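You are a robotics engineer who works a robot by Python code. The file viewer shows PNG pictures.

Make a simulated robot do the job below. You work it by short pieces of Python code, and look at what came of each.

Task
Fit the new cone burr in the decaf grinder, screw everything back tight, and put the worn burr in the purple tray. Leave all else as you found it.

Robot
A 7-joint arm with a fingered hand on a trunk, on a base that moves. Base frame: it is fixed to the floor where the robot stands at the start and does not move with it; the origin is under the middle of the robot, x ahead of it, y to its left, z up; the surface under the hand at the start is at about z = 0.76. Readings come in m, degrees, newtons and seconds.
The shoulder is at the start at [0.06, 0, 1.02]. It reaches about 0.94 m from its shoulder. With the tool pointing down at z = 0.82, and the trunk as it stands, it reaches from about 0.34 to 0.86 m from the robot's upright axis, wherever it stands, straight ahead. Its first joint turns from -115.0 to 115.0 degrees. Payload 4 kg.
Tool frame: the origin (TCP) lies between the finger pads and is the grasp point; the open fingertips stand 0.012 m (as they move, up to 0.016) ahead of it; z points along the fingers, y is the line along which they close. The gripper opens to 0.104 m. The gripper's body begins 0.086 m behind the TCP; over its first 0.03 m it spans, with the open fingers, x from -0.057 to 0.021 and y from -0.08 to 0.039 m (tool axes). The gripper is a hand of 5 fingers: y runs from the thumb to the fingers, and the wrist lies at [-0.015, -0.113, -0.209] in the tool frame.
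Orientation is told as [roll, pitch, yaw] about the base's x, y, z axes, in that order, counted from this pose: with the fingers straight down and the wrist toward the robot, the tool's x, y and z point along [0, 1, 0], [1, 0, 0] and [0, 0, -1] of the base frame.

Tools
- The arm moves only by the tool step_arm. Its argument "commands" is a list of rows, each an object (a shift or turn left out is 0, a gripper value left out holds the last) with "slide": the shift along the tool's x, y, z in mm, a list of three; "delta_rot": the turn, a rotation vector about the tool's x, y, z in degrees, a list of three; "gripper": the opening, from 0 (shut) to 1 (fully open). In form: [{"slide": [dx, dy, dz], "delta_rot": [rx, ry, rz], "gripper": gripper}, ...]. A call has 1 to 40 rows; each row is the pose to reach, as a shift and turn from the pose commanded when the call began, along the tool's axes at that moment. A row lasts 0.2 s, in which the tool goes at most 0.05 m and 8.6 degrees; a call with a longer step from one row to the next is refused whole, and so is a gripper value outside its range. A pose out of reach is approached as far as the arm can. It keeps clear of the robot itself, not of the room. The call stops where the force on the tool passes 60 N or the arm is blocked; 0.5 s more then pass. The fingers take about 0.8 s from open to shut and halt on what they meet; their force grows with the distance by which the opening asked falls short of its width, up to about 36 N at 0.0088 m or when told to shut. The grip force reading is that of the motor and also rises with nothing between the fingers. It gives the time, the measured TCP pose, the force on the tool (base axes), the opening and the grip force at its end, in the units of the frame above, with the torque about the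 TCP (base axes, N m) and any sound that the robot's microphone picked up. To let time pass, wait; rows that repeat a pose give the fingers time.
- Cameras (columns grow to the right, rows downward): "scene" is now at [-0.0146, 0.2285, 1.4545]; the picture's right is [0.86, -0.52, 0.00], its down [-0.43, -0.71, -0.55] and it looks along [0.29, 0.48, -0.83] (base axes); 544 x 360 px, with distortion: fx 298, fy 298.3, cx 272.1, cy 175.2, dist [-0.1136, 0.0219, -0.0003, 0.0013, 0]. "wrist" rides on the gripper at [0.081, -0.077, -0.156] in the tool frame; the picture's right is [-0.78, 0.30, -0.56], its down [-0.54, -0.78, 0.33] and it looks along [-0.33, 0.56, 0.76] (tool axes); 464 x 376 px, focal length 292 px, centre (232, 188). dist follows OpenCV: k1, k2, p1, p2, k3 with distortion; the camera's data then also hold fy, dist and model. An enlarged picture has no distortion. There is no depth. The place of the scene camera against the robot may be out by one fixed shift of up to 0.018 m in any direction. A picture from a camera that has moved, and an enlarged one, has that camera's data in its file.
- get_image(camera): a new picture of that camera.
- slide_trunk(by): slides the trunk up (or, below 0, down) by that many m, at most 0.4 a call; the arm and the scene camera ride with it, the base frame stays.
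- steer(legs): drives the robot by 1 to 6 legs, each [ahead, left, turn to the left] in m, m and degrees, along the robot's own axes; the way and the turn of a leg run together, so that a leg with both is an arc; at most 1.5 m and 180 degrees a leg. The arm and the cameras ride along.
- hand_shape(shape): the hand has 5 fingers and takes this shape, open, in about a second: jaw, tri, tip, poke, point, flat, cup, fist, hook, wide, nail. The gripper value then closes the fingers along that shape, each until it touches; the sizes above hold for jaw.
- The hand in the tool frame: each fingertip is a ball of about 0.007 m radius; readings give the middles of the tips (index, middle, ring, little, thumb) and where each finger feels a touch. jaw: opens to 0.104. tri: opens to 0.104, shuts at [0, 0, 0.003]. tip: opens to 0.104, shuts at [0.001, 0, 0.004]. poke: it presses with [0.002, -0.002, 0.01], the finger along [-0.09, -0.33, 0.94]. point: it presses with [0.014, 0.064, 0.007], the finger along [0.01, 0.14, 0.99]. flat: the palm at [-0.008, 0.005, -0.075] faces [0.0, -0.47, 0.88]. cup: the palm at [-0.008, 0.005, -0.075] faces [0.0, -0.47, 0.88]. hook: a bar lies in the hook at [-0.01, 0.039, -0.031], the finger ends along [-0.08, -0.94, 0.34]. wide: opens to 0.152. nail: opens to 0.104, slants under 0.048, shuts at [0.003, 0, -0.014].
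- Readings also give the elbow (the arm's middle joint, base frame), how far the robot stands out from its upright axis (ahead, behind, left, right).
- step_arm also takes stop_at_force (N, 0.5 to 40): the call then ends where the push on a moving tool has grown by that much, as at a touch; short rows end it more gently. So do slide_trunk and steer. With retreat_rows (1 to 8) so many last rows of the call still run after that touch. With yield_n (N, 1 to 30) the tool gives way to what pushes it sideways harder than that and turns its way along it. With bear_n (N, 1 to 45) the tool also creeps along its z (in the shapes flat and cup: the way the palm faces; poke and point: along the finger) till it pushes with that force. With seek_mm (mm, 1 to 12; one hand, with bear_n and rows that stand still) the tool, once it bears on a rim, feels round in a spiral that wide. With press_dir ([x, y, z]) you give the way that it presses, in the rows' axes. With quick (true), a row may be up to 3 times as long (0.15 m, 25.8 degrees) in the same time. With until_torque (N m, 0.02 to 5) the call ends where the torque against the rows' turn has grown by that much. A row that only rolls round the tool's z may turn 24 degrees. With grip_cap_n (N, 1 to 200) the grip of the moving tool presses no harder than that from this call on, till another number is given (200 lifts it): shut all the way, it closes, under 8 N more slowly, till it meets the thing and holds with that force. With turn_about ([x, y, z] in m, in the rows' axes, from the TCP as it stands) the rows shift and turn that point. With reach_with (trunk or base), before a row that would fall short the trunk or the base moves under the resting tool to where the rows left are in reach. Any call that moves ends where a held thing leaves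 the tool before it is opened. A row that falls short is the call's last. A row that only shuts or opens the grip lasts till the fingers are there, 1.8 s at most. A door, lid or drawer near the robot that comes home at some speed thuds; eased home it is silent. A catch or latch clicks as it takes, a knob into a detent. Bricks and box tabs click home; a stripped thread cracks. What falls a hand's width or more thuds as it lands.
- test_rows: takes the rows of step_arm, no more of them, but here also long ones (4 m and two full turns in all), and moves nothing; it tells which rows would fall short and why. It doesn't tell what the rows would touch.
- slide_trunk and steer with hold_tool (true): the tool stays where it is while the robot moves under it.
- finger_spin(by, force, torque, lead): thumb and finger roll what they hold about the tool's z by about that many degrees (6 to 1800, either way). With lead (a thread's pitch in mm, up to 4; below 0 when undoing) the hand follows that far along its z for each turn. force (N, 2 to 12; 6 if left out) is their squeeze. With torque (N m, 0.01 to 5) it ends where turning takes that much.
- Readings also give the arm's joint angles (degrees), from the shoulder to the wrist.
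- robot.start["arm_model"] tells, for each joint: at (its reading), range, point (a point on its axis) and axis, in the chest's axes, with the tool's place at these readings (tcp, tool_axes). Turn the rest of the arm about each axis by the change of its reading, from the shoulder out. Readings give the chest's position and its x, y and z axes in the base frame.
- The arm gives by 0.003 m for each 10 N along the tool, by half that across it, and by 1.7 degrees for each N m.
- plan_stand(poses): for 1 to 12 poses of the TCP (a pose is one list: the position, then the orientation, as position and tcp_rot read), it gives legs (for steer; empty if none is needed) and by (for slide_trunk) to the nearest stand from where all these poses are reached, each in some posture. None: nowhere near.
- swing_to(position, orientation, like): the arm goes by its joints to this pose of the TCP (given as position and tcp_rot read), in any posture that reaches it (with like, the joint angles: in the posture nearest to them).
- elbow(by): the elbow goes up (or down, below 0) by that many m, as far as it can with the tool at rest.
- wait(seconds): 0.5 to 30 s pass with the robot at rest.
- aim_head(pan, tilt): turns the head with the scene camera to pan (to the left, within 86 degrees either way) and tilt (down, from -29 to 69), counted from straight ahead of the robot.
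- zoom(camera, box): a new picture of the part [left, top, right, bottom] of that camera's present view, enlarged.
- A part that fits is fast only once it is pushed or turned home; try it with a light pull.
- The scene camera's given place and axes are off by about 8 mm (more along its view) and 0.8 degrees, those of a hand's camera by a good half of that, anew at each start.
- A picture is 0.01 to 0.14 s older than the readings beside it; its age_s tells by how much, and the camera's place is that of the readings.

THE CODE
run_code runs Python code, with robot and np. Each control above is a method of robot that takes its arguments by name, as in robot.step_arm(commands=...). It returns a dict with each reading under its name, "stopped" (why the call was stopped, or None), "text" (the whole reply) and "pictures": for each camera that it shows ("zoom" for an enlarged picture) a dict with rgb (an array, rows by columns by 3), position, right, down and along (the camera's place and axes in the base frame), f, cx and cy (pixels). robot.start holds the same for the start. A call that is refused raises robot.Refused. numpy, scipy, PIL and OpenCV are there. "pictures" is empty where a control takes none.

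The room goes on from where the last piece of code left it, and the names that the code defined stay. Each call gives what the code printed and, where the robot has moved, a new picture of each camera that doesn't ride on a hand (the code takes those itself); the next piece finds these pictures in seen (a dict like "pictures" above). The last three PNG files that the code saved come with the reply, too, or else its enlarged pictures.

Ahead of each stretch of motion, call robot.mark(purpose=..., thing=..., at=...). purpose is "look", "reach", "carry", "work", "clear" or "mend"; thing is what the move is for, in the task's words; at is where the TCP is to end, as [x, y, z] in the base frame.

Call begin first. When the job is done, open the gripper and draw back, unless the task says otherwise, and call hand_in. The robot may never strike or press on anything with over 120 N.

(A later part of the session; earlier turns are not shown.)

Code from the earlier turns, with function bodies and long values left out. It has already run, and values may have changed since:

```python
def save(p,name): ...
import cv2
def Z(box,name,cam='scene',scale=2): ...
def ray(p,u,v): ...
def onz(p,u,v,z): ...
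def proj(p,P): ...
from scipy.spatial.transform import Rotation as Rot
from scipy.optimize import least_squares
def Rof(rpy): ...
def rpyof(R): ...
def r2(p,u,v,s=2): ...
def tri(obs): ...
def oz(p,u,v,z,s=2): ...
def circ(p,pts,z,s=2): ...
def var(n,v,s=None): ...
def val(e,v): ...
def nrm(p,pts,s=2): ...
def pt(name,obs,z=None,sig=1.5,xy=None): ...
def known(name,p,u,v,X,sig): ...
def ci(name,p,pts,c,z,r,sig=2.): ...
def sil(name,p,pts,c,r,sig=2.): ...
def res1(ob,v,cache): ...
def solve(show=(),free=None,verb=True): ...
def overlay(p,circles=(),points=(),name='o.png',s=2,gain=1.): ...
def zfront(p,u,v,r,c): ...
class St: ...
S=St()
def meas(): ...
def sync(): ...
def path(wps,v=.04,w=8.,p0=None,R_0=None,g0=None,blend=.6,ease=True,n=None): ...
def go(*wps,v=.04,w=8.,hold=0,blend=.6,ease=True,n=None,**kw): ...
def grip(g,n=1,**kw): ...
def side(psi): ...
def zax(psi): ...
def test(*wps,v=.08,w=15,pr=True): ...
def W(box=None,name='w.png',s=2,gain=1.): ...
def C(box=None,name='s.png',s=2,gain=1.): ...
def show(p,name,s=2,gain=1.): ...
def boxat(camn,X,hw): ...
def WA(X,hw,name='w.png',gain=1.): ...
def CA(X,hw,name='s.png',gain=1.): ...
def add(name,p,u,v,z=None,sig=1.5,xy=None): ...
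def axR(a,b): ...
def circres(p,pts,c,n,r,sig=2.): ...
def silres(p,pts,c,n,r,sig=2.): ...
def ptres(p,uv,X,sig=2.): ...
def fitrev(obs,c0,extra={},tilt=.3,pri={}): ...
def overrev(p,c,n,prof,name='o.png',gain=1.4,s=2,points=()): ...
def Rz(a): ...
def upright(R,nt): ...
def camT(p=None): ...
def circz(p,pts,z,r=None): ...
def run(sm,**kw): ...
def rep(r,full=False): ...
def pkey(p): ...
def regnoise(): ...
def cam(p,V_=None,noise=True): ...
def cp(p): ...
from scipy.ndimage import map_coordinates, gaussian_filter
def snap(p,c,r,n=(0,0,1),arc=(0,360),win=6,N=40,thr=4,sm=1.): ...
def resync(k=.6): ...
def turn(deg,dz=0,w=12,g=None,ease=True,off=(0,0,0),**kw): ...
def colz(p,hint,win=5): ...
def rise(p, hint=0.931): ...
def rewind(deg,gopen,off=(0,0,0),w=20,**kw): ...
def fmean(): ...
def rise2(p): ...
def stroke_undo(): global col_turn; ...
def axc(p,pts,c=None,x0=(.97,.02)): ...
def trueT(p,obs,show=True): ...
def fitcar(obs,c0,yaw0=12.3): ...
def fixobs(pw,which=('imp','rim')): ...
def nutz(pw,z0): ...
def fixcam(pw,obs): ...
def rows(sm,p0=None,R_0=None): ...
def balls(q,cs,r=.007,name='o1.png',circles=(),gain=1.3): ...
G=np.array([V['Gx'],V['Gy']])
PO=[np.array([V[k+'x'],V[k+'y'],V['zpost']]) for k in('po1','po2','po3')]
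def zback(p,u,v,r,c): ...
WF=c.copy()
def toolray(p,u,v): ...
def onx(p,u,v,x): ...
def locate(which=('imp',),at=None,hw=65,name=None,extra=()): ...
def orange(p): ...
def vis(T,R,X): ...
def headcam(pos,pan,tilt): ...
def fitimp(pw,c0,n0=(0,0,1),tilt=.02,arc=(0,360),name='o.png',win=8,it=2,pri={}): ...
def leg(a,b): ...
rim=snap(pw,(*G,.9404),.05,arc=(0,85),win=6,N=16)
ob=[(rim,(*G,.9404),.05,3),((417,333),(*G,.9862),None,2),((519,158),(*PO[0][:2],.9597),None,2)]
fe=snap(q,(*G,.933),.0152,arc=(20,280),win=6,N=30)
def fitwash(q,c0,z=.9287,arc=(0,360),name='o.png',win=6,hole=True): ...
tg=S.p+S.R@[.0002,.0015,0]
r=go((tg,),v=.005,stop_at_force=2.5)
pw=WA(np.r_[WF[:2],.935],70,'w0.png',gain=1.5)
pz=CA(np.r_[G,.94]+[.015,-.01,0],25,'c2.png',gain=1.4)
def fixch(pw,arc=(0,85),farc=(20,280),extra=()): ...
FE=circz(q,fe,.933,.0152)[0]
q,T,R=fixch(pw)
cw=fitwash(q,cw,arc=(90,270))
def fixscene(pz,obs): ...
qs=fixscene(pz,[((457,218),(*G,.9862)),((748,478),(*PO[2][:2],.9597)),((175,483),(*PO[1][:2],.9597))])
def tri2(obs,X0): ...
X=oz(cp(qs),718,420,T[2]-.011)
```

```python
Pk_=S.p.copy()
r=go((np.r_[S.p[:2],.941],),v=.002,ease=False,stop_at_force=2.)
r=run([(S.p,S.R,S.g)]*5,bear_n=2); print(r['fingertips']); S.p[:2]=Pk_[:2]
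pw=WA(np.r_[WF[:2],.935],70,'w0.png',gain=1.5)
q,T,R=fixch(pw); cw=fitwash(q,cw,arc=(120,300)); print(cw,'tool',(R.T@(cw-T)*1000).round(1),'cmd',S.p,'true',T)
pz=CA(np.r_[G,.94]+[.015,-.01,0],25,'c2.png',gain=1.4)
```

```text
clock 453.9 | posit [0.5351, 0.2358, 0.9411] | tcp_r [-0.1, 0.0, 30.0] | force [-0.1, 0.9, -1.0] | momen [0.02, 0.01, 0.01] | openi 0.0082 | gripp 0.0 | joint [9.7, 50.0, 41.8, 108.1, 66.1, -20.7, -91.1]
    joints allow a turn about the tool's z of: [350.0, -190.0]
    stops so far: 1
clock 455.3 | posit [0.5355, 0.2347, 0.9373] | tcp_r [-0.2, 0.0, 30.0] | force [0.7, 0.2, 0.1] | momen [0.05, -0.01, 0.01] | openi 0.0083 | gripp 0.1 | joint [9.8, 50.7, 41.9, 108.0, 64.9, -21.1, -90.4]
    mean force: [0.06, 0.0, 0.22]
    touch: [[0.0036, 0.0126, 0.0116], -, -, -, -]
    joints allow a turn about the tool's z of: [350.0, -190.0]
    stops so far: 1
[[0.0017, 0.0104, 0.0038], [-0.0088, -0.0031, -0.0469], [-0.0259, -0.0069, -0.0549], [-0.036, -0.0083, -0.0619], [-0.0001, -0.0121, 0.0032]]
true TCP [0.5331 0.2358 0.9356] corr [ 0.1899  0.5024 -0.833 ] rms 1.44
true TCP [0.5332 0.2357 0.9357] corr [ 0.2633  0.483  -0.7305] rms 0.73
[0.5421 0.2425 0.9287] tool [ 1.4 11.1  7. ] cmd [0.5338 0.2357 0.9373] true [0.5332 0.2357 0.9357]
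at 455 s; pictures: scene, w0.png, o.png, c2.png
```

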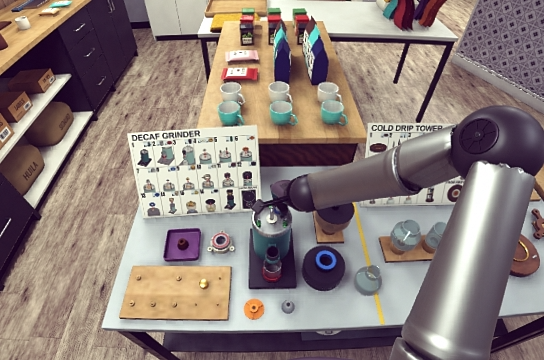

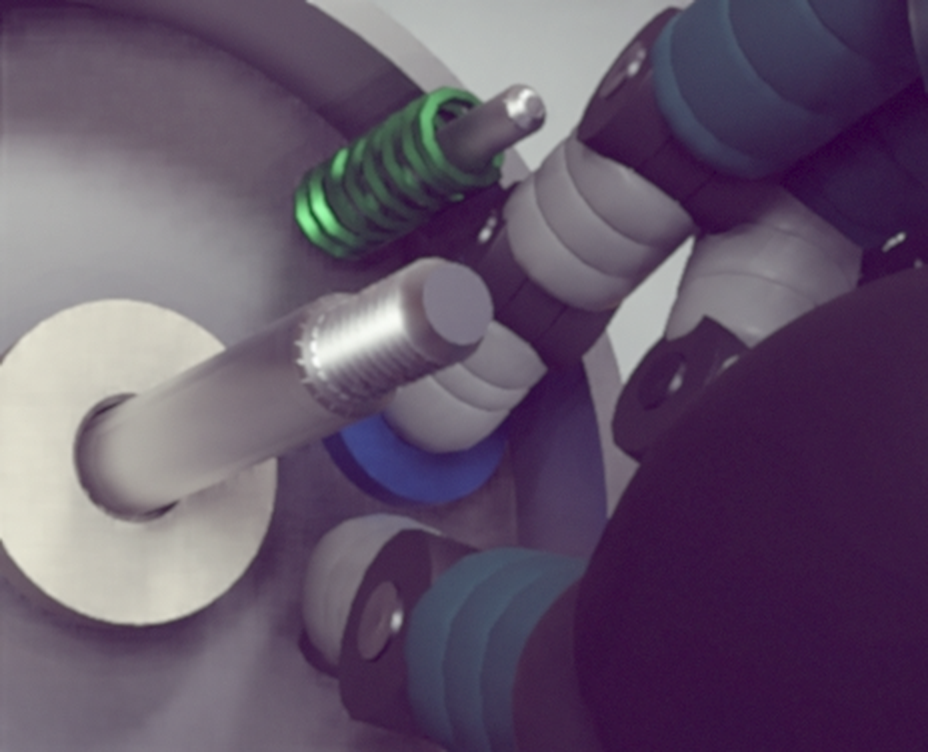

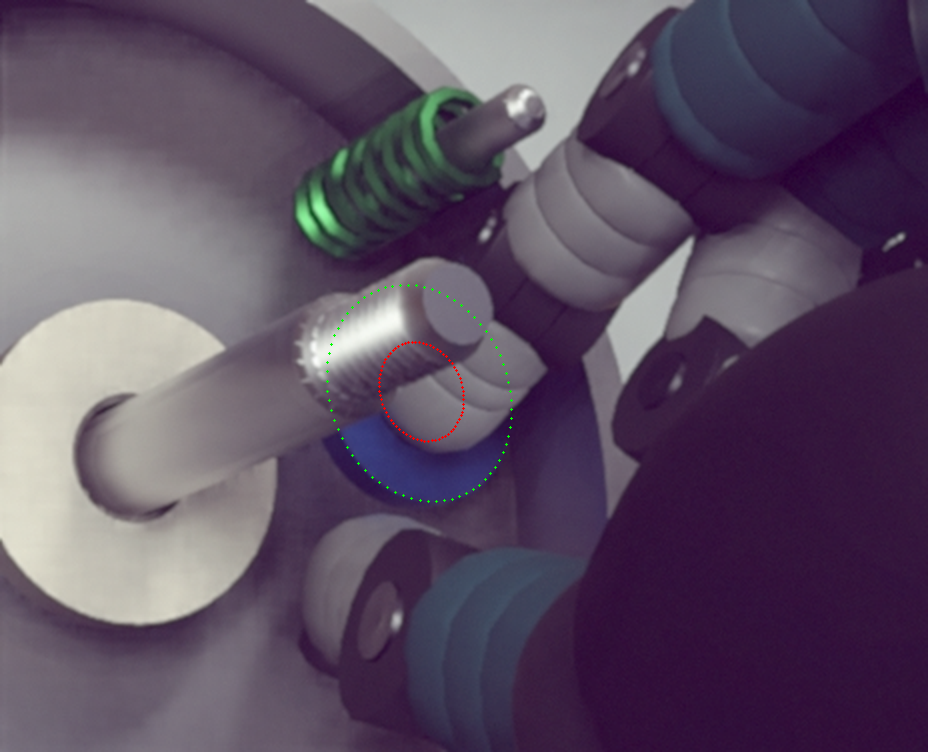

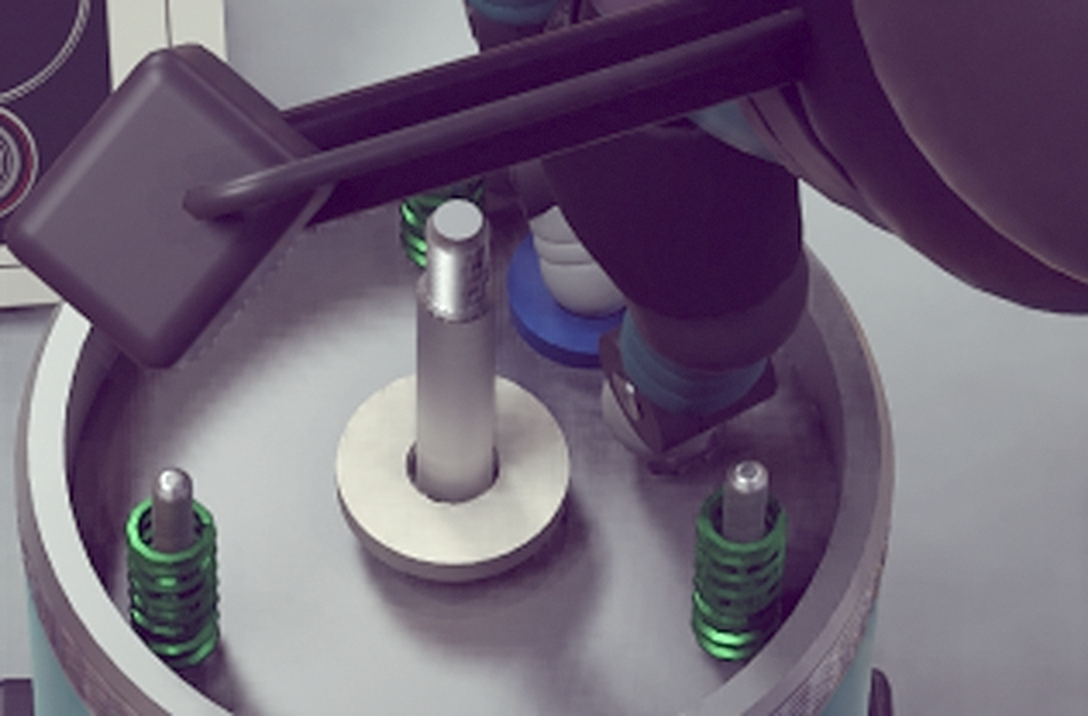

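```python
def fing(h=0.):
    ch=[[(0,-12-h,3.5,7),(0,-23-h,-17,9.3),(0,-33-h*.6,-45,12),(0,-38-h*.4,-65,20)],[(1,10.4+h,4,7),(0,18.5+h,-7.5,8.3),(0,29+h*.8,-29,9.3),(0,36+h*.2,-68,11)],[(-8.8,-3,-47,7),(-8.8,8,-40,8),(-9,30,-48,9)]]
    o=[]
    for c in ch:
        c=np.array(c,float)
        for a,b in zip(c[:-1],c[1:]): o+=[a+(b-a)*t for t in np.linspace(0,1,7)]
    return np.array(o)/1000
def clear(T,R,F):
    X=T+F[:,:3]@R.T; r=F[:,3]; o={}
    def cyl(c,rad,top):
        dr=np.linalg.norm(X[:,:2]-c[:2],axis=1)-rad; dz=X[:,2]-top
        return (np.where(dz>0,np.hypot(np.maximum(dr,0),dz),dr)-r).min()
    o['shaft']=cyl(G,.0049,.9862); o['felt']=cyl(G,.0152,.933)
    for i in range(3): o[f'p{i+1}']=min(cyl(np.array(PO[i]),.005,.95),cyl(np.array(PO[i]),.0025,.9597))
    dr=.05-np.linalg.norm(X[:,:2]-G,axis=1); dz=X[:,2]-.9404
    o['wall']=(np.where(dz>0,np.hypot(np.maximum(dr,0),dz),dr)-r).min(); return o
F=fing()
for az,rr in [(-19.5,.0351),(-28,.034),(-37,.0325),(-47,.031),(-58,.030),(-69,.029),(-80,.028),(-86,.0277),(-90,.0275)]:
    P=G+rr*np.array([np.cos(np.radians(az)),np.sin(np.radians(az))]); row=[]
    for yaw in range(-25,36,5):
        R_=Rof([0,0,yaw]); T_=np.r_[P,.9365]-R_@[.001,.011,0]; o=clear(T_,R_,F); k=min(o,key=o.get); row.append(f'{yaw}:{o[k]*1000:.1f}{k[:2]}')
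    print(az,P.round(4),' '.join(row))
print('pinch'); F2=fing(8.3)
for az,rr in [(-70,.028),(-80,.028),(-86,.0277),(-90,.0275),(-86,.021)]:
    P=G+rr*np.array([np.cos(np.radians(az)),np.sin(np.radians(az))]); row=[]
    for yaw in range(-25,26,5):
        R_=Rof([0,0,yaw]); T_=np.r_[P,.9365]-R_@[.0005,-.0008,0]; o=clear(T_,R_,F2); k=min(o,key=o.get); row.append(f'{yaw}:{o[k]*1000:.1f}{k[:2]}')
    print(az,P.round(4),' '.join(row))
```

```text
-19.5 [0.5421 0.2424] -25:-12.2sh -20:-13.8sh -15:-10.8sh -10:-8.7fe -5:-7.5fe 0:-6.0fe 5:-4.3fe 10:-2.4fe 15:-0.5fe 20:0.7wa 25:1.0wa 30:1.4wa 35:1.5p1
-28 [0.539  0.2382] -25:-11.4sh -20:-10.1fe -15:-8.9fe -10:-7.4fe -5:-5.7fe 0:-3.8fe 5:-1.9fe 10:0.1fe 15:1.5p3 20:-0.4p3 25:-1.4p3 30:-1.3p3 35:-0.0p3
-37 [0.5349 0.2346] -25:-10.5fe -20:-8.9fe -15:-7.2fe -10:-5.4fe -5:-3.4fe 0:-1.4fe 5:0.6fe 10:-0.3p3 15:-3.1p3 20:-5.1p3 25:-6.0p3 30:-5.3p3 35:-3.3p3
-47 [0.5301 0.2315] -25:-8.3fe -20:-6.4fe -15:-4.5fe -10:-2.5fe -5:-0.5fe 0:1.3p3 5:-1.5p3 10:-4.2p3 15:-6.6p3 20:-9.2p3 25:-10.9p3 30:-8.4p3 35:-5.8p3
-58 [0.5249 0.2287] -25:-4.7fe -20:-2.7fe -15:-0.7fe -10:1.3fe -5:1.7p3 0:-1.0p3 5:-3.6p3 10:-6.3p3 15:-8.9p3 20:-11.5p3 25:-12.5p3 30:-10.0p3 35:-7.6p3
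-69 [0.5194 0.2271] -25:-0.9fe -20:1.0fe -15:3.0fe -10:2.7p3 -5:0.7p3 0:-1.4p3 5:-3.6p3 10:-5.7p3 15:-7.9p3 20:-10.0p3 25:-11.8p3 30:-10.3p3 35:-8.2p3
-80 [0.5139 0.2266] -25:2.7fe -20:4.6fe -15:5.1p3 -10:3.4p3 -5:1.6p3 0:-0.1p3 5:-1.9p3 10:-3.7p3 15:-5.4p3 20:-7.1p3 25:-8.5p3 30:-9.3p3 35:-8.9p3
-86 [0.5109 0.2265] -25:4.8fe -20:5.3fe -15:5.3fe -10:4.7p3 -5:3.1p3 0:1.5p3 5:-0.0p3 10:-1.6p3 15:-3.0p3 20:-4.4p3 25:-5.6p3 30:-6.5p3 35:-6.9p3
-90 [0.509  0.2267] -25:4.4p3 -20:4.3p3 -15:4.3p3 -10:4.2p3 -5:3.4wa 0:1.9wa 5:0.4wa 10:-1.1wa 15:-2.4wa 20:-3.6wa 25:-4.5wa 30:-5.2wa 35:-6.3wa
pinch
-70 [0.5186 0.2278] -25:-6.8wa -20:-6.3wa -15:-5.7wa -10:-4.8wa -5:-3.7wa 0:-2.8wa 5:-2.8p3 10:-5.0p3 15:-7.1p3 20:-9.3p3 25:-11.5p3
-80 [0.5139 0.2266] -25:-5.7wa -20:-4.8wa -15:-3.7wa -10:-2.8wa -5:-1.7wa 0:-1.0p3 5:-2.7p3 10:-4.3p3 15:-6.1p3 20:-7.9p3 25:-9.6p3
-86 [0.5109 0.2265] -25:-4.3wa -20:-3.4wa -15:-2.4wa -10:-1.2wa -5:0.1wa 0:-0.0p3 5:-1.6p3 10:-3.1p3 15:-4.7p3 20:-6.3p3 25:-7.8p3
-90 [0.509  0.2267] -25:-3.4wa -20:-2.5wa -15:-1.3wa -10:-0.0wa -5:1.4wa 0:1.1p3 5:-0.4p3 10:-1.8p3 15:-3.3p3 20:-4.7p3 25:-6.1p3
-86 [0.5105 0.2332] -25:-1.2fe -20:0.3fe -15:1.8fe -10:3.2fe -5:4.5fe 0:5.8fe 5:4.7p3 10:3.0p3 15:1.3p3 20:-0.5p3 25:-2.3p3
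at 455 s; pictures: none, as the robot has not moved
```

```python
def pol(az,rr): return G+rr*np.array([np.cos(np.radians(az)),np.sin(np.radians(az))])
F=fing(-1.8); PATH=[]
for az,rr in [(-23,.0345),(-28,.034),(-37,.033),(-47,.032),(-58,.0305),(-69,.029),(-80,.028),(-90,.0272)]:
    best=max(((min(clear(np.r_[pol(az,rr),.9365]-Rof([0,0,y])@[.001,.0092,0],Rof([0,0,y]),F).values()),y) for y in range(-15,31)))
    print(az,round(best[0]*1000,1),best[1]); PATH.append((pol(az,rr),best[1]))
PATH[0]=(PATH[0][0],22)
off=S.p-T; off[:2]*=0.5; print(off); zc=S.p[2]+.0004
wps=[(np.r_[(np.r_[P,0]-Rof([0,0,y])@[.001,.0092,0]+off)[:2],zc],Rof([0,0,y]),.055) for P,y in PATH]
r=go(*wps[:4],v=.003,w=3.5,stop_at_force=4); print(r['fingertips'])
pw=WA(np.r_[PATH[3][0],.935],75,'w0.png',gain=1.5)
pz=CA(np.r_[G,.94]+[.005,-.015,0],25,'c2.png',gain=1.4)
```

```text
-23 2.2 30
-28 2.3 20
-37 2.1 7
-47 1.6 -2
-58 2.0 -8
-69 3.0 -13
-80 3.4 -15
-90 4.5 -15
[ 0.0003 -0.      0.0016]
clock 458.1 | posit [0.523, 0.2304, 0.9387] | tcp_r [0.3, 0.4, -1.5] | force [-0.1, 0.5, 0.3] | momen [-0.04, 0.01, -0.02] | openi 0.0062 | gripp 0.0 | joint [3.5, 51.2, 44.4, 109.3, 73.1, -45.7, -65.5]
    joints allow a turn about the tool's z of: [310.0, -230.0]
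    stops so far: 1
[[0.001, 0.0101, 0.0043], [-0.0088, -0.0031, -0.0469], [-0.0259, -0.0069, -0.0549], [-0.036, -0.0083, -0.0619], [-0.0003, -0.0113, 0.0026]]
at 458 s; pictures: scene, w0.png, c2.png
```

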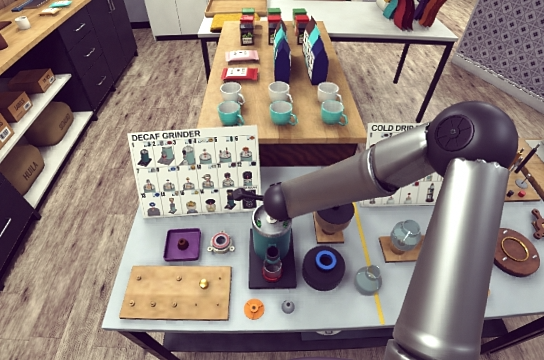

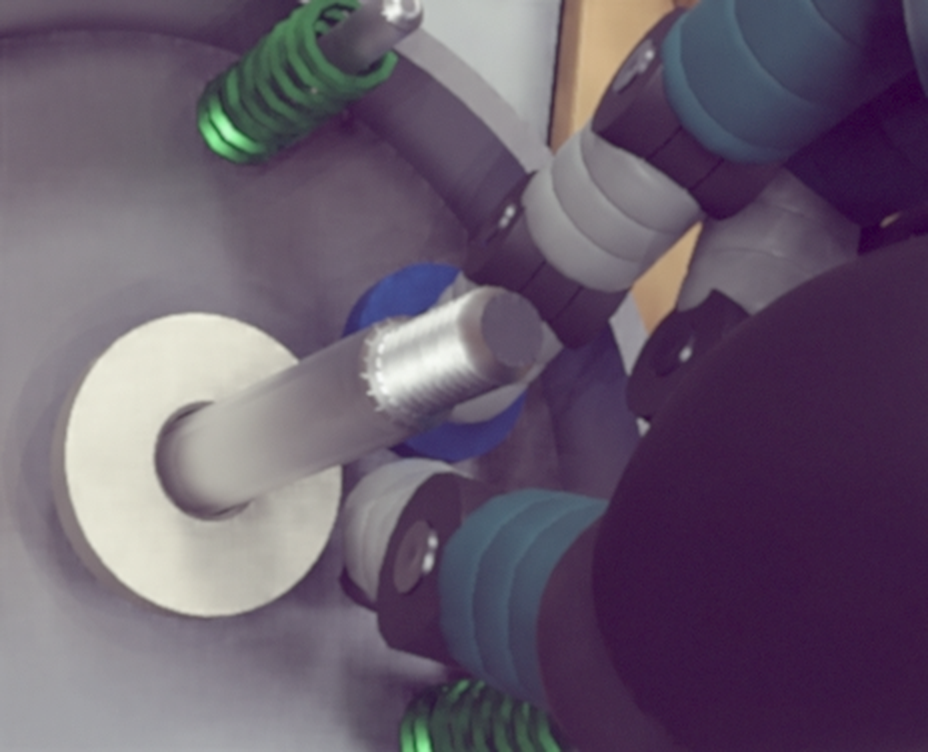

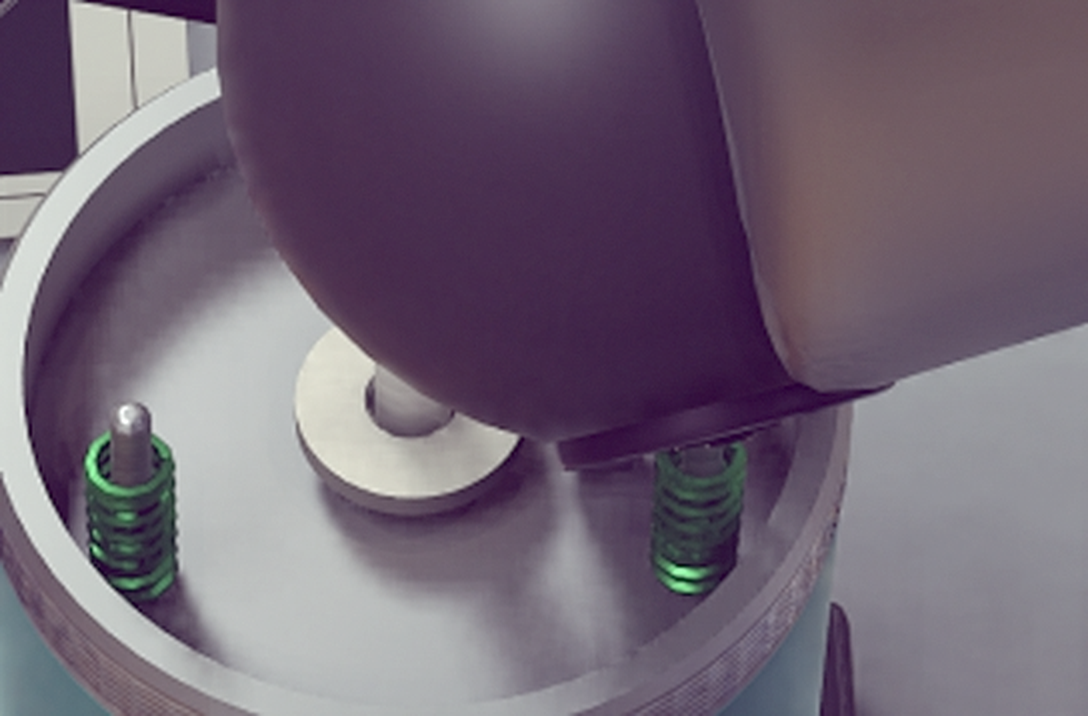

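```python
q,T,R=fixch(pw,arc=(-5,70),farc=(0,260)); cw=fitwash(q,oz(cp(q),435,362,.9287),hole=False,win=4); print(cw,'tool',(R.T@(cw-T)*1000).round(1),'cmd',S.p,'true',T, 'wanted',wps[3][0]-off)
e=(wps[3][0]-off-T); e[2]=-.0003; e[:2]*=.4; print(e)
r=go(*[(w_[0]+e,w_[1],w_[2]) for w_ in wps[4:]],v=.003,w=3.5,stop_at_force=4); print(r['fingertips'])
pw=WA(np.r_[PATH[-1][0],.935],75,'w0.png',gain=1.5)
```

```text
true TCP [0.5221 0.2305 0.939 ] corr [-0.5751  0.4997  0.5282] rms 0.69
true TCP [0.5222 0.2305 0.9389] corr [-0.5486  0.4689  0.4296] rms 0.22
[0.5338 0.2317 0.9287] tool [ 1.5 11.7 10.1] cmd [0.5219 0.23   0.9377] true [0.5222 0.2305 0.9389] wanted [0.5216 0.2301 0.9361]
[-0.0002 -0.0002 -0.0003]
clock 460.2 | posit [0.5007, 0.2289, 0.938] | tcp_r [0.4, 0.1, -14.7] | force [0.6, 1.0, 0.4] | momen [0.01, 0.01, 0.02] | openi 0.0062 | gripp 0.0 | joint [-0.9, 51.0, 44.7, 110.3, 79.1, -55.3, -54.5]
    joints allow a turn about the tool's z of: [300.0, -250.0]
    stops so far: 1
[[0.001, 0.0101, 0.0043], [-0.0088, -0.0031, -0.0469], [-0.0259, -0.0069, -0.0549], [-0.036, -0.0083, -0.0619], [-0.0003, -0.0113, 0.0026]]
at 460 s; pictures: scene, o.png, w0.png
```

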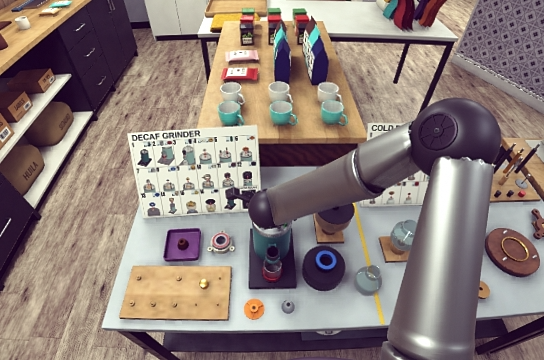

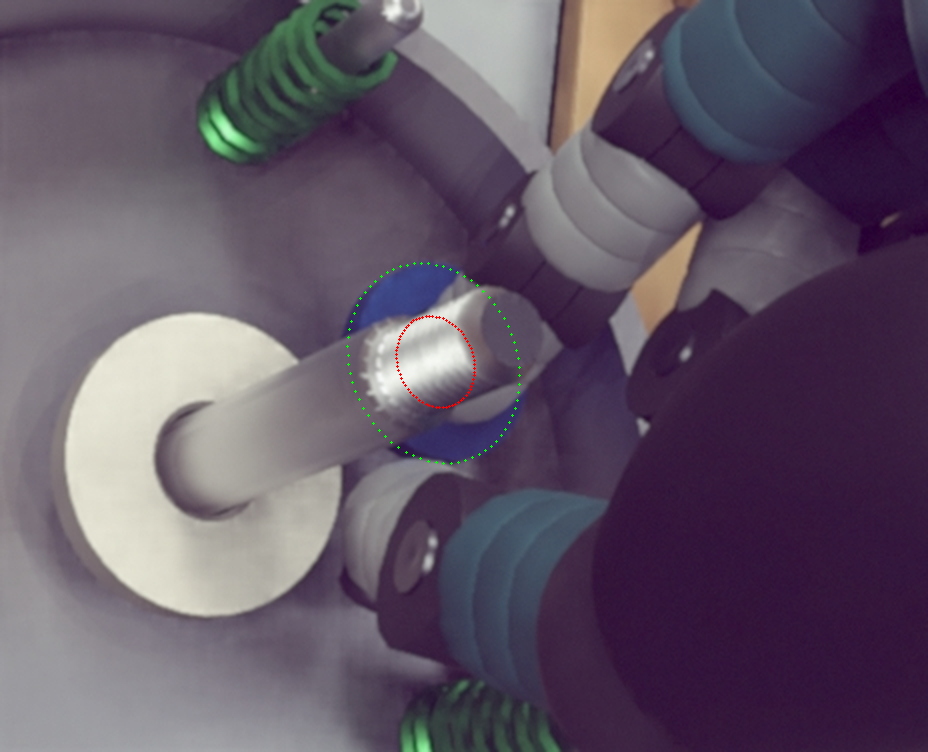

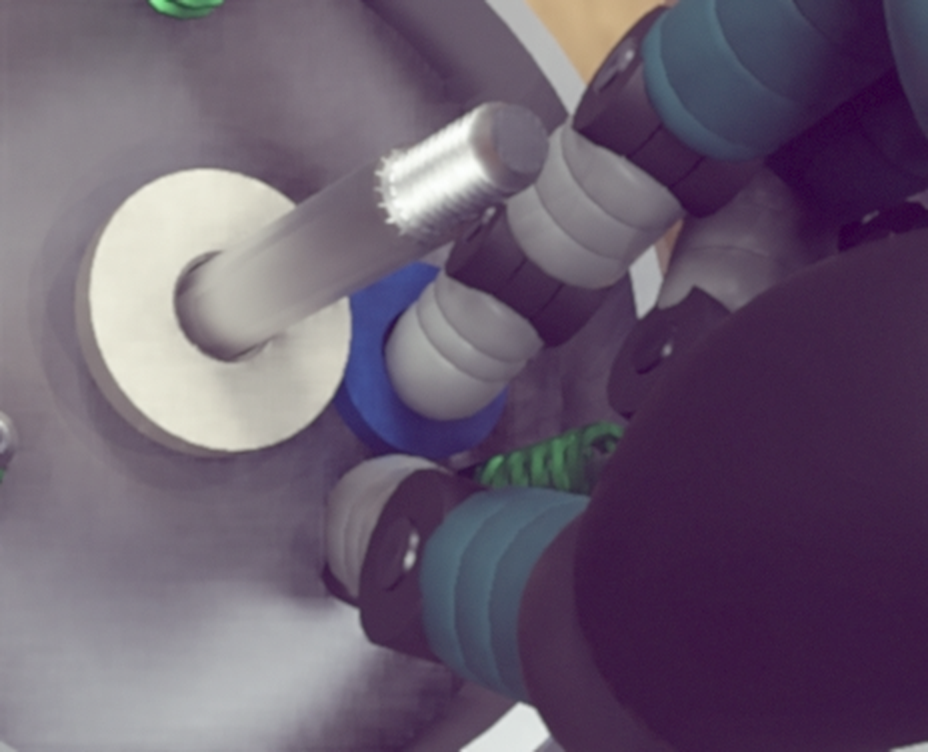

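```python
q,T,R=fixch(pw,arc=(-45,-5),farc=(0,280),extra=[((518,142),(*G,.9862),None,2)])
cw=fitwash(q,oz(cp(q),420,358,.9287),hole=False,win=5,arc=(10,270)); print(cw,'tool',(R.T@(cw-T)*1000).round(1),'cmd',S.p,'true',T)
d=cw[:2]-G; print('r',np.linalg.norm(d),'az',np.degrees(np.arctan2(d[1],d[0])))
for h in (6.5,8.):
  F2=fing(h); row=[]
  for yaw in range(-20,11,4):
    R_=Rof([0,0,yaw]); T_=np.r_[cw[:2],.9362]-R_@[.0005,-.0008,0]; o=clear(T_,R_,F2); row.append(f"{yaw}: p3 {o['p3']*1000:.1f} w {o['wall']*1000:.1f} |")
  print(h,' '.join(row))
```

```text
true TCP [0.4999 0.2292 0.9388] corr [-1.3577 -0.6931  1.7703] rms 0.45
true TCP [0.4999 0.2291 0.9387] corr [-1.3435 -0.7852  1.6878] rms 0.4
[0.5118 0.2267 0.9287] tool [ 0.7 12.2  9.9] cmd [0.4999 0.2282 0.9374] true [0.4999 0.2291 0.9387]
r 0.02755899791065182 az -84.06216873613464
6.5 -20: p3 5.1 w -2.7 | -16: p3 3.9 w -1.9 | -12: p3 2.8 w -1.0 | -8: p3 1.6 w 0.0 | -4: p3 0.4 w 1.1 | 0: p3 -0.8 w 2.2 | 4: p3 -2.0 w 3.4 | 8: p3 -3.2 w 4.6 |
8.0 -20: p3 5.8 w -3.7 | -16: p3 4.6 w -2.9 | -12: p3 3.4 w -2.0 | -8: p3 2.2 w -1.0 | -4: p3 0.9 w 0.0 | 0: p3 -0.3 w 1.2 | 4: p3 -1.6 w 2.4 | 8: p3 -2.9 w 3.7 |
at 460 s; pictures: o.png
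```

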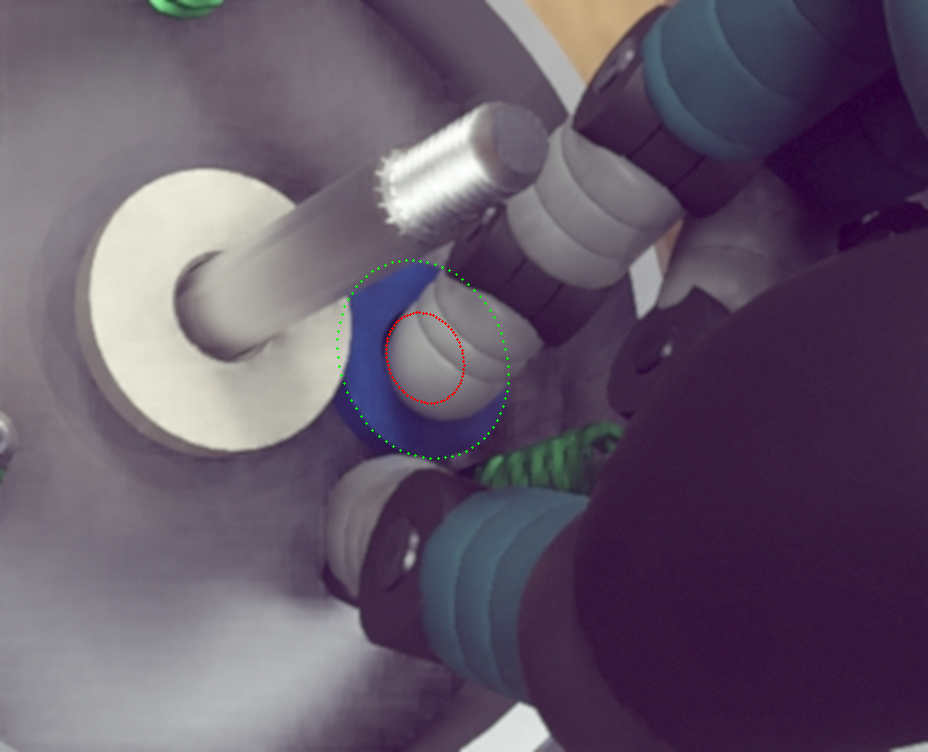

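```python
off=S.p-T; off[:2]*=.6; cw2=cw+[-.0022,.0002,0]
Rp=Rof([0,0,-6])@Rot.from_euler('x',-2.3,degrees=True).as_matrix()
Tp=np.r_[cw2[:2],.9362]-np.r_[(Rp@[.0003,-.0005,.006])[:2],0]+off; print(Tp)
a=S.p+[-.0022,.0002,0]
r=run([(a,S.R,S.g),(a,S.R,S.g),(a+[0,0,.004],S.R,S.g)])
r=go((S.p+[.001,0,.003],None,.1),(Tp+[0,0,.008],Rp,.225),(Tp+[0,0,.005],Rp,.225),v=.004,w=4,stop_at_force=3,blend=.3); print(r['fingertips'])
pw=WA(np.r_[cw2[:2],.932],70,'w0.png',gain=1.5)
q,T,R=fixch(pw,arc=(-45,-5),farc=(0,280))
cw=fitwash(q,cw2,win=7); print(cw,'tool',(R.T@(cw-T)*1000).round(1),'cmd',S.p,'true',T)
```

```text
[0.5099 0.226  0.9349]
clock 461.2 | posit [0.4974, 0.2289, 0.9421] | tcp_r [0.3, 0.2, -14.9] | force [-0.5, 0.3, -0.2] | momen [-0.01, 0.0, -0.01] | openi 0.0062 | gripp 0.0 | joint [-0.8, 50.5, 45.0, 110.8, 79.6, -55.4, -54.5]
    joints allow a turn about the tool's z of: [300.0, -250.0]
    stops so far: 1
clock 462.9 | posit [0.5111, 0.2268, 0.9388] | tcp_r [0.3, -2.1, -6.0] | force [0.8, 0.1, 0.5] | momen [-0.01, -0.02, 0.0] | openi 0.0226 | gripp 0.1 | joint [1.6, 50.7, 44.2, 112.1, 70.9, -50.6, -57.2]
    joints allow a turn about the tool's z of: [310.0, -240.0]
    stops so far: 1
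[[-0.0003, 0.0178, 0.0042], [-0.0088, -0.0031, -0.0469], [-0.0259, -0.0069, -0.0549], [-0.036, -0.0083, -0.0619], [0.0002, -0.0202, 0.0037]]
true TCP [0.5097 0.2272 0.9405] corr [-1.6197  0.4041  0.6177] rms 0.95
true TCP [0.5097 0.2272 0.9404] corr [-1.5901  0.362   0.4319] rms 0.44
[0.5089 0.2271 0.9287] tool [-0.2 -1.2 11.6] cmd [0.5099 0.226  0.9399] true [0.5097 0.2272 0.9404]
at 463 s; pictures: scene, w0.png, o.png
```

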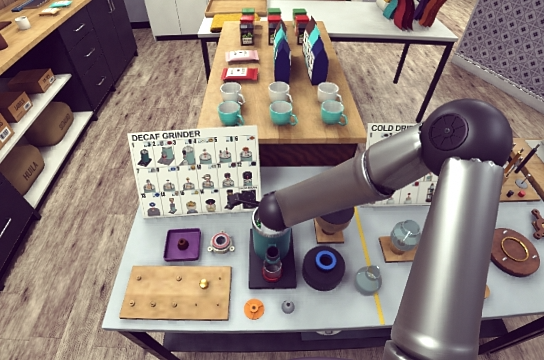

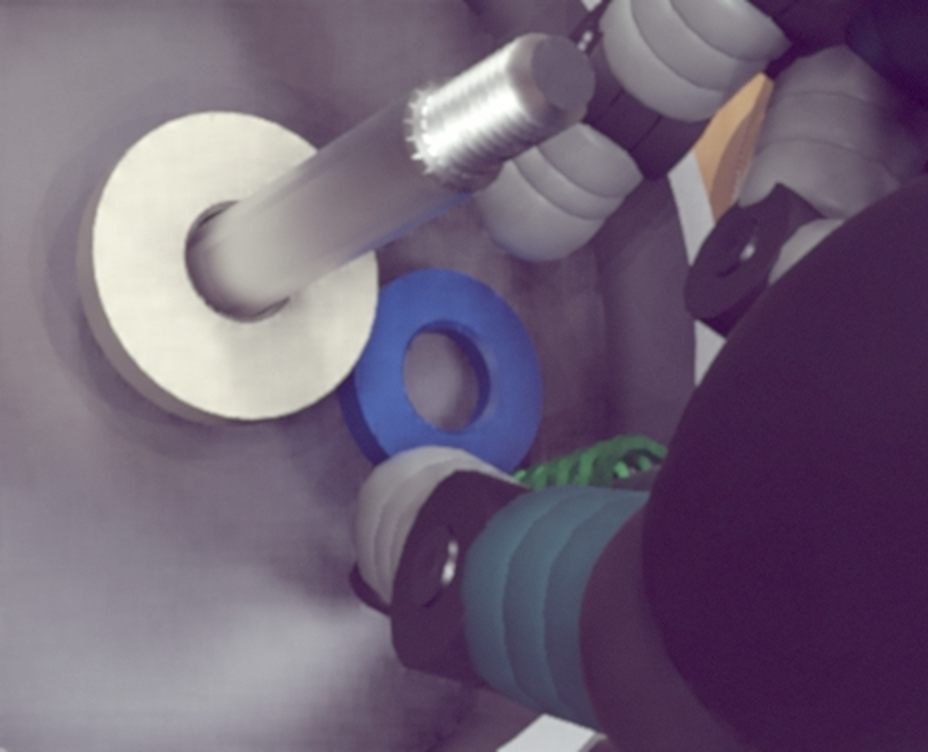

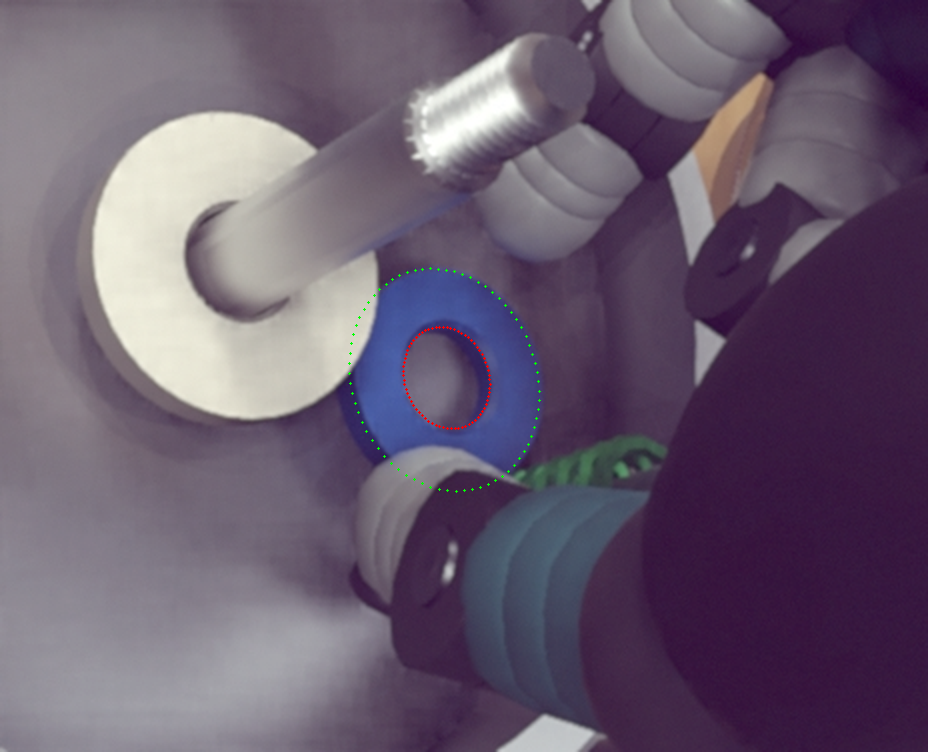

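```python
Pk_=S.p.copy(); Rk_=S.R.copy()
r=run([(S.p+[0,0,-.0015],S.R,S.g),(S.p+[0,0,-.003],S.R,S.g)])
r=run([(S.p,S.R,S.g)]*5,bear_n=3); print(r['fingertips']); S.p[:2]=Pk_[:2]; S.R=Rk_
r=run([(S.p,S.R,0)]*3,bear_n=3,grip_cap_n=3); print(r['fingertips']); S.p[:2]=Pk_[:2]; S.R=Rk_
boxW=boxat('w',np.r_[cw[:2],.932],60); pw=W(boxW,'w0.png',gain=1.5)
q,T,R=fixch(pw,arc=(-45,-5),farc=(0,280))
cw=fitwash(q,cw,win=5); print(cw,'tool',(R.T@(cw-T)*1000).round(1),'cmd',S.p,'true',T)
```

```text
clock 463.5 | posit [0.5099, 0.227, 0.939] | tcp_r [0.3, -2.1, -6.0] | force [-0.4, -1.1, 3.2] | momen [0.01, 0.06, -0.03] | openi 0.0227 | gripp 0.1 | joint [1.6, 50.9, 44.1, 112.2, 70.5, -50.6, -56.9]
    touch: [-, -, -, -, [0.0042, -0.0228, 0.013]]
    joints allow a turn about the tool's z of: [310.0, -240.0]
    stops so far: 1
clock 464.7 | posit [0.5102, 0.227, 0.939] | tcp_r [0.5, -2.0, -5.8] | force [-1.0, 0.3, 4.5] | momen [0.02, 0.06, -0.02] | openi 0.0229 | gripp 0.0 | joint [1.6, 50.9, 44.1, 112.1, 70.7, -50.5, -57.0]
    mean force: [-0.59, 0.22, 3.34]
    touch: [-, -, -, -, [0.0024, -0.0229, 0.0121]]
    joints allow a turn about the tool's z of: [310.0, -240.0]
    stops so far: 1
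[[-0.0003, 0.0178, 0.0042], [-0.0088, -0.0031, -0.0469], [-0.0259, -0.0069, -0.0549], [-0.036, -0.0083, -0.0619], [0.0002, -0.0202, 0.0037]]
clock 466.3 | posit [0.5119, 0.2261, 0.9383] | tcp_r [0.3, -2.2, -5.9] | force [1.0, 0.4, 4.0] | momen [-0.01, 0.02, -0.04] | openi 0.0039 | gripp 3.5 | joint [1.6, 50.7, 44.1, 112.1, 70.7, -50.6, -57.0]
    mean force: [0.46, -0.01, 4.16]
    touch: [[0.0021, 0.0076, 0.0114], -, -, -, [-0.0009, -0.0122, 0.0103]]
    joints allow a turn about the tool's z of: [310.0, -240.0]
    stops so far: 1
[[0.0009, 0.0072, 0.0042], [-0.0084, -0.0042, -0.0512], [-0.0248, -0.0065, -0.058], [-0.0359, -0.0079, -0.0655], [-0.0002, -0.0109, 0.0037]]
true TCP [0.5103 0.2268 0.94  ] corr [-1.2207  0.3123  0.4253] rms 1.69
true TCP [0.5098 0.227  0.9402] corr [-1.6617  0.4894  0.645 ] rms 0.46
[0.5088 0.2271 0.9287] tool [-0.  -1.5 11.4] cmd [0.5099 0.226  0.9383] true [0.5098 0.227  0.9402]
at 466 s; pictures: scene, w0.png, o.png
```

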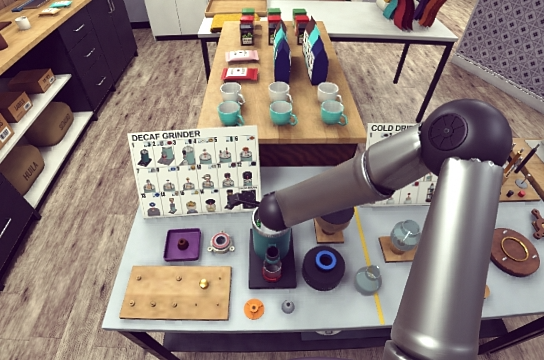

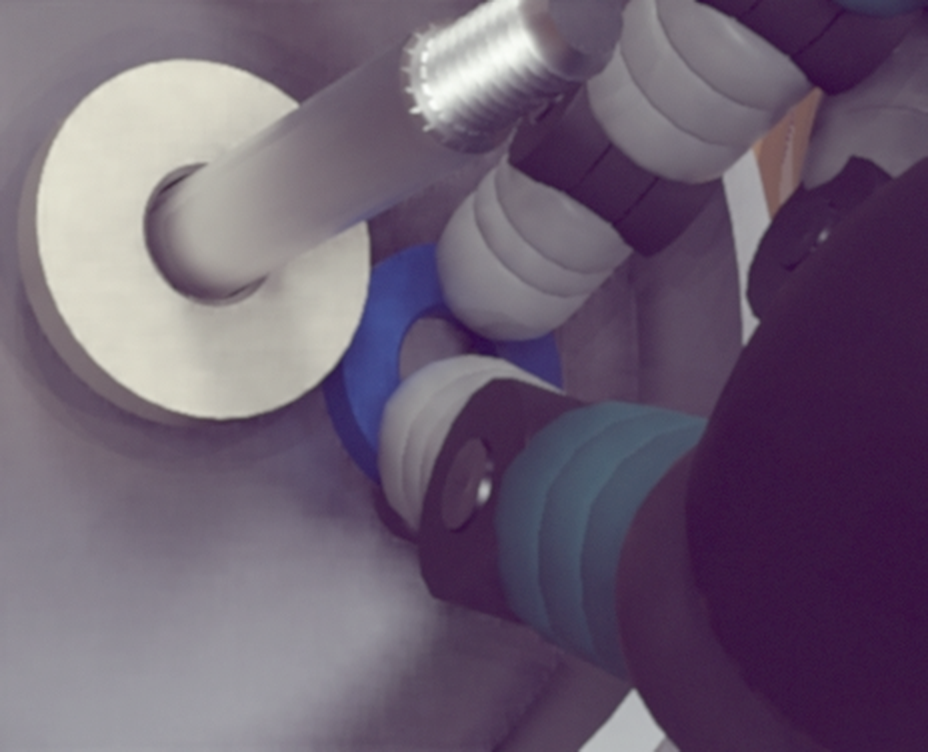

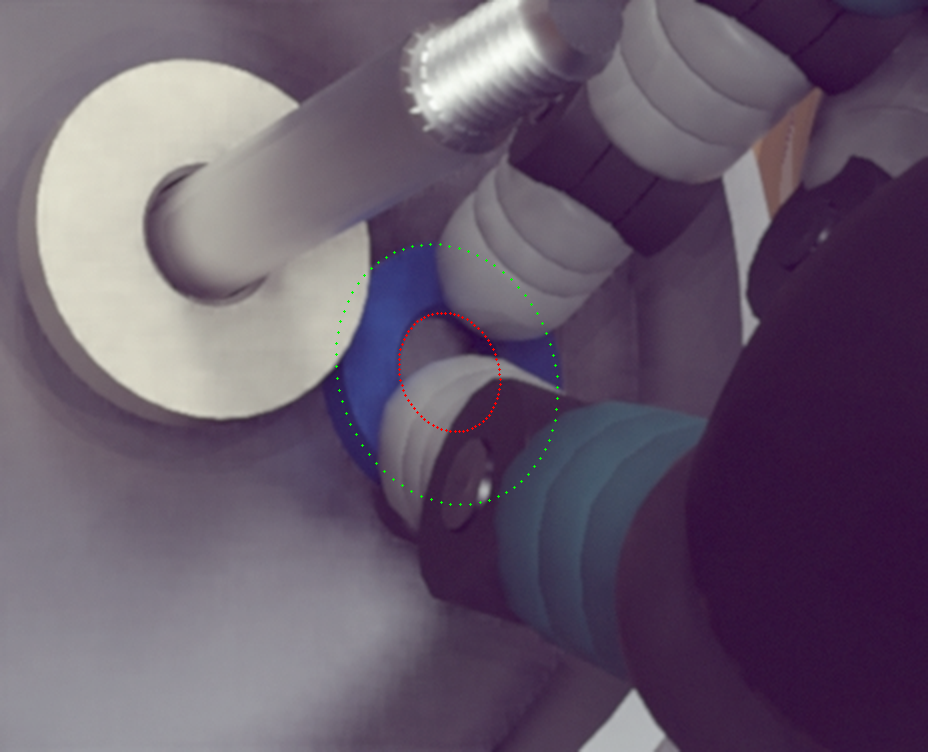

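```python
r=run([(S.p+[0,0,z],S.R,0) for z in (.0015,.003,.005,.006)]); print(r['fingertips'])
pw=W(boxW,'w0.png',gain=1.5)
```

```text
clock 467.6 | posit [0.5104, 0.227, 0.9443] | tcp_r [0.3, -2.1, -5.9] | force [-0.1, 0.2, 0.3] | momen [0.01, -0.04, 0.03] | openi 0.004 | gripp 3.2 | joint [1.8, 49.9, 44.5, 112.3, 71.7, -50.4, -57.8]
    touch: [[-0.0016, 0.0077, 0.011], -, -, -, [-0.0017, -0.0127, 0.0111]]
    joints allow a turn about the tool's z of: [310.0, -240.0]
    stops so far: 1
[[0.0009, 0.0072, 0.0042], [-0.0088, -0.0032, -0.0524], [-0.0253, -0.0063, -0.0592], [-0.0359, -0.007, -0.0659], [-0.0001, -0.0113, 0.0029]]
at 468 s; pictures: scene, w0.png
```

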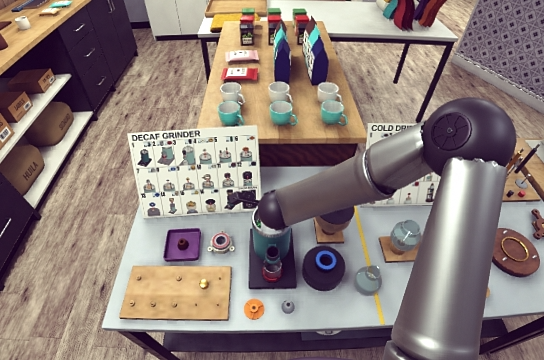

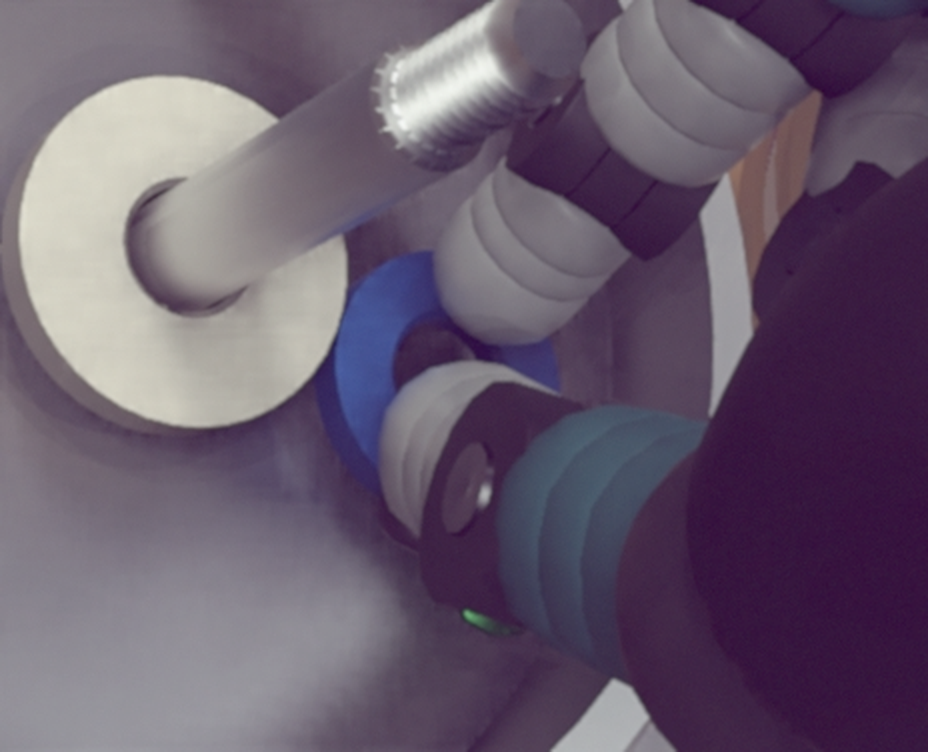

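```python
pa=pw
r=go((S.p+[0,0,.012],),v=.004,ease=False,stop_at_force=3)
boxW2=[int(x) for x in (boxW[0]+25,boxW[1]+15,boxW[2]-25,boxW[3]-15)]
p1=W(boxW2,'w0.png',gain=1.6)
r=rep(robot.wait(seconds=2.5)); p2=W(boxW2,'w1.png',gain=1.6)
def blue(p):
    a=np.asarray(p['rgb']).astype(float); return np.clip(((a[...,2]-a[...,0])/(a.sum(2)+30)-.08)/.08,0,1).astype(np.float32)
def bshift(p1,p2):
    A,B=[gaussian_filter(blue(p),1.5) for p in(p1,p2)]; M=np.eye(2,3,dtype=np.float32); _,M=cv2.findTransformECC(A,B,M,cv2.MOTION_TRANSLATION); return M[:,2]/p1['f']*200
print('shift mm',bshift(p1,p2))
```

```text
clock 468.8 | posit [0.5097, 0.2258, 0.9554] | tcp_r [0.3, -2.1, -5.9] | force [0.5, -0.5, 0.5] | momen [0.05, 0.0, 0.01] | openi 0.004 | gripp 2.9 | joint [2.4, 48.2, 45.2, 112.4, 73.8, -50.0, -59.5]
    touch: [[-0.0008, 0.0073, 0.0115], -, -, -, [-0.0034, -0.0134, 0.0112]]
    joints allow a turn about the tool's z of: [310.0, -240.0]
    stops so far: 1
clock 471.3 | posit [0.5098, 0.2258, 0.9554] | tcp_r [0.3, -2.1, -5.9] | force [0.0, 0.9, -0.3] | momen [0.0, 0.03, 0.01] | openi 0.004 | gripp 2.5 | joint [2.4, 48.2, 45.2, 112.4, 73.8, -50.0, -59.5]
    mean force: [-0.01, 0.19, -0.19]
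    touch: [[-0.0009, 0.0077, 0.0103], -, -, -, [-0.0026, -0.0128, 0.0114]]
    stops so far: 1
shift mm [-0.0001  0.0029]
at 471 s; pictures: scene, w0.png, w1.png
```

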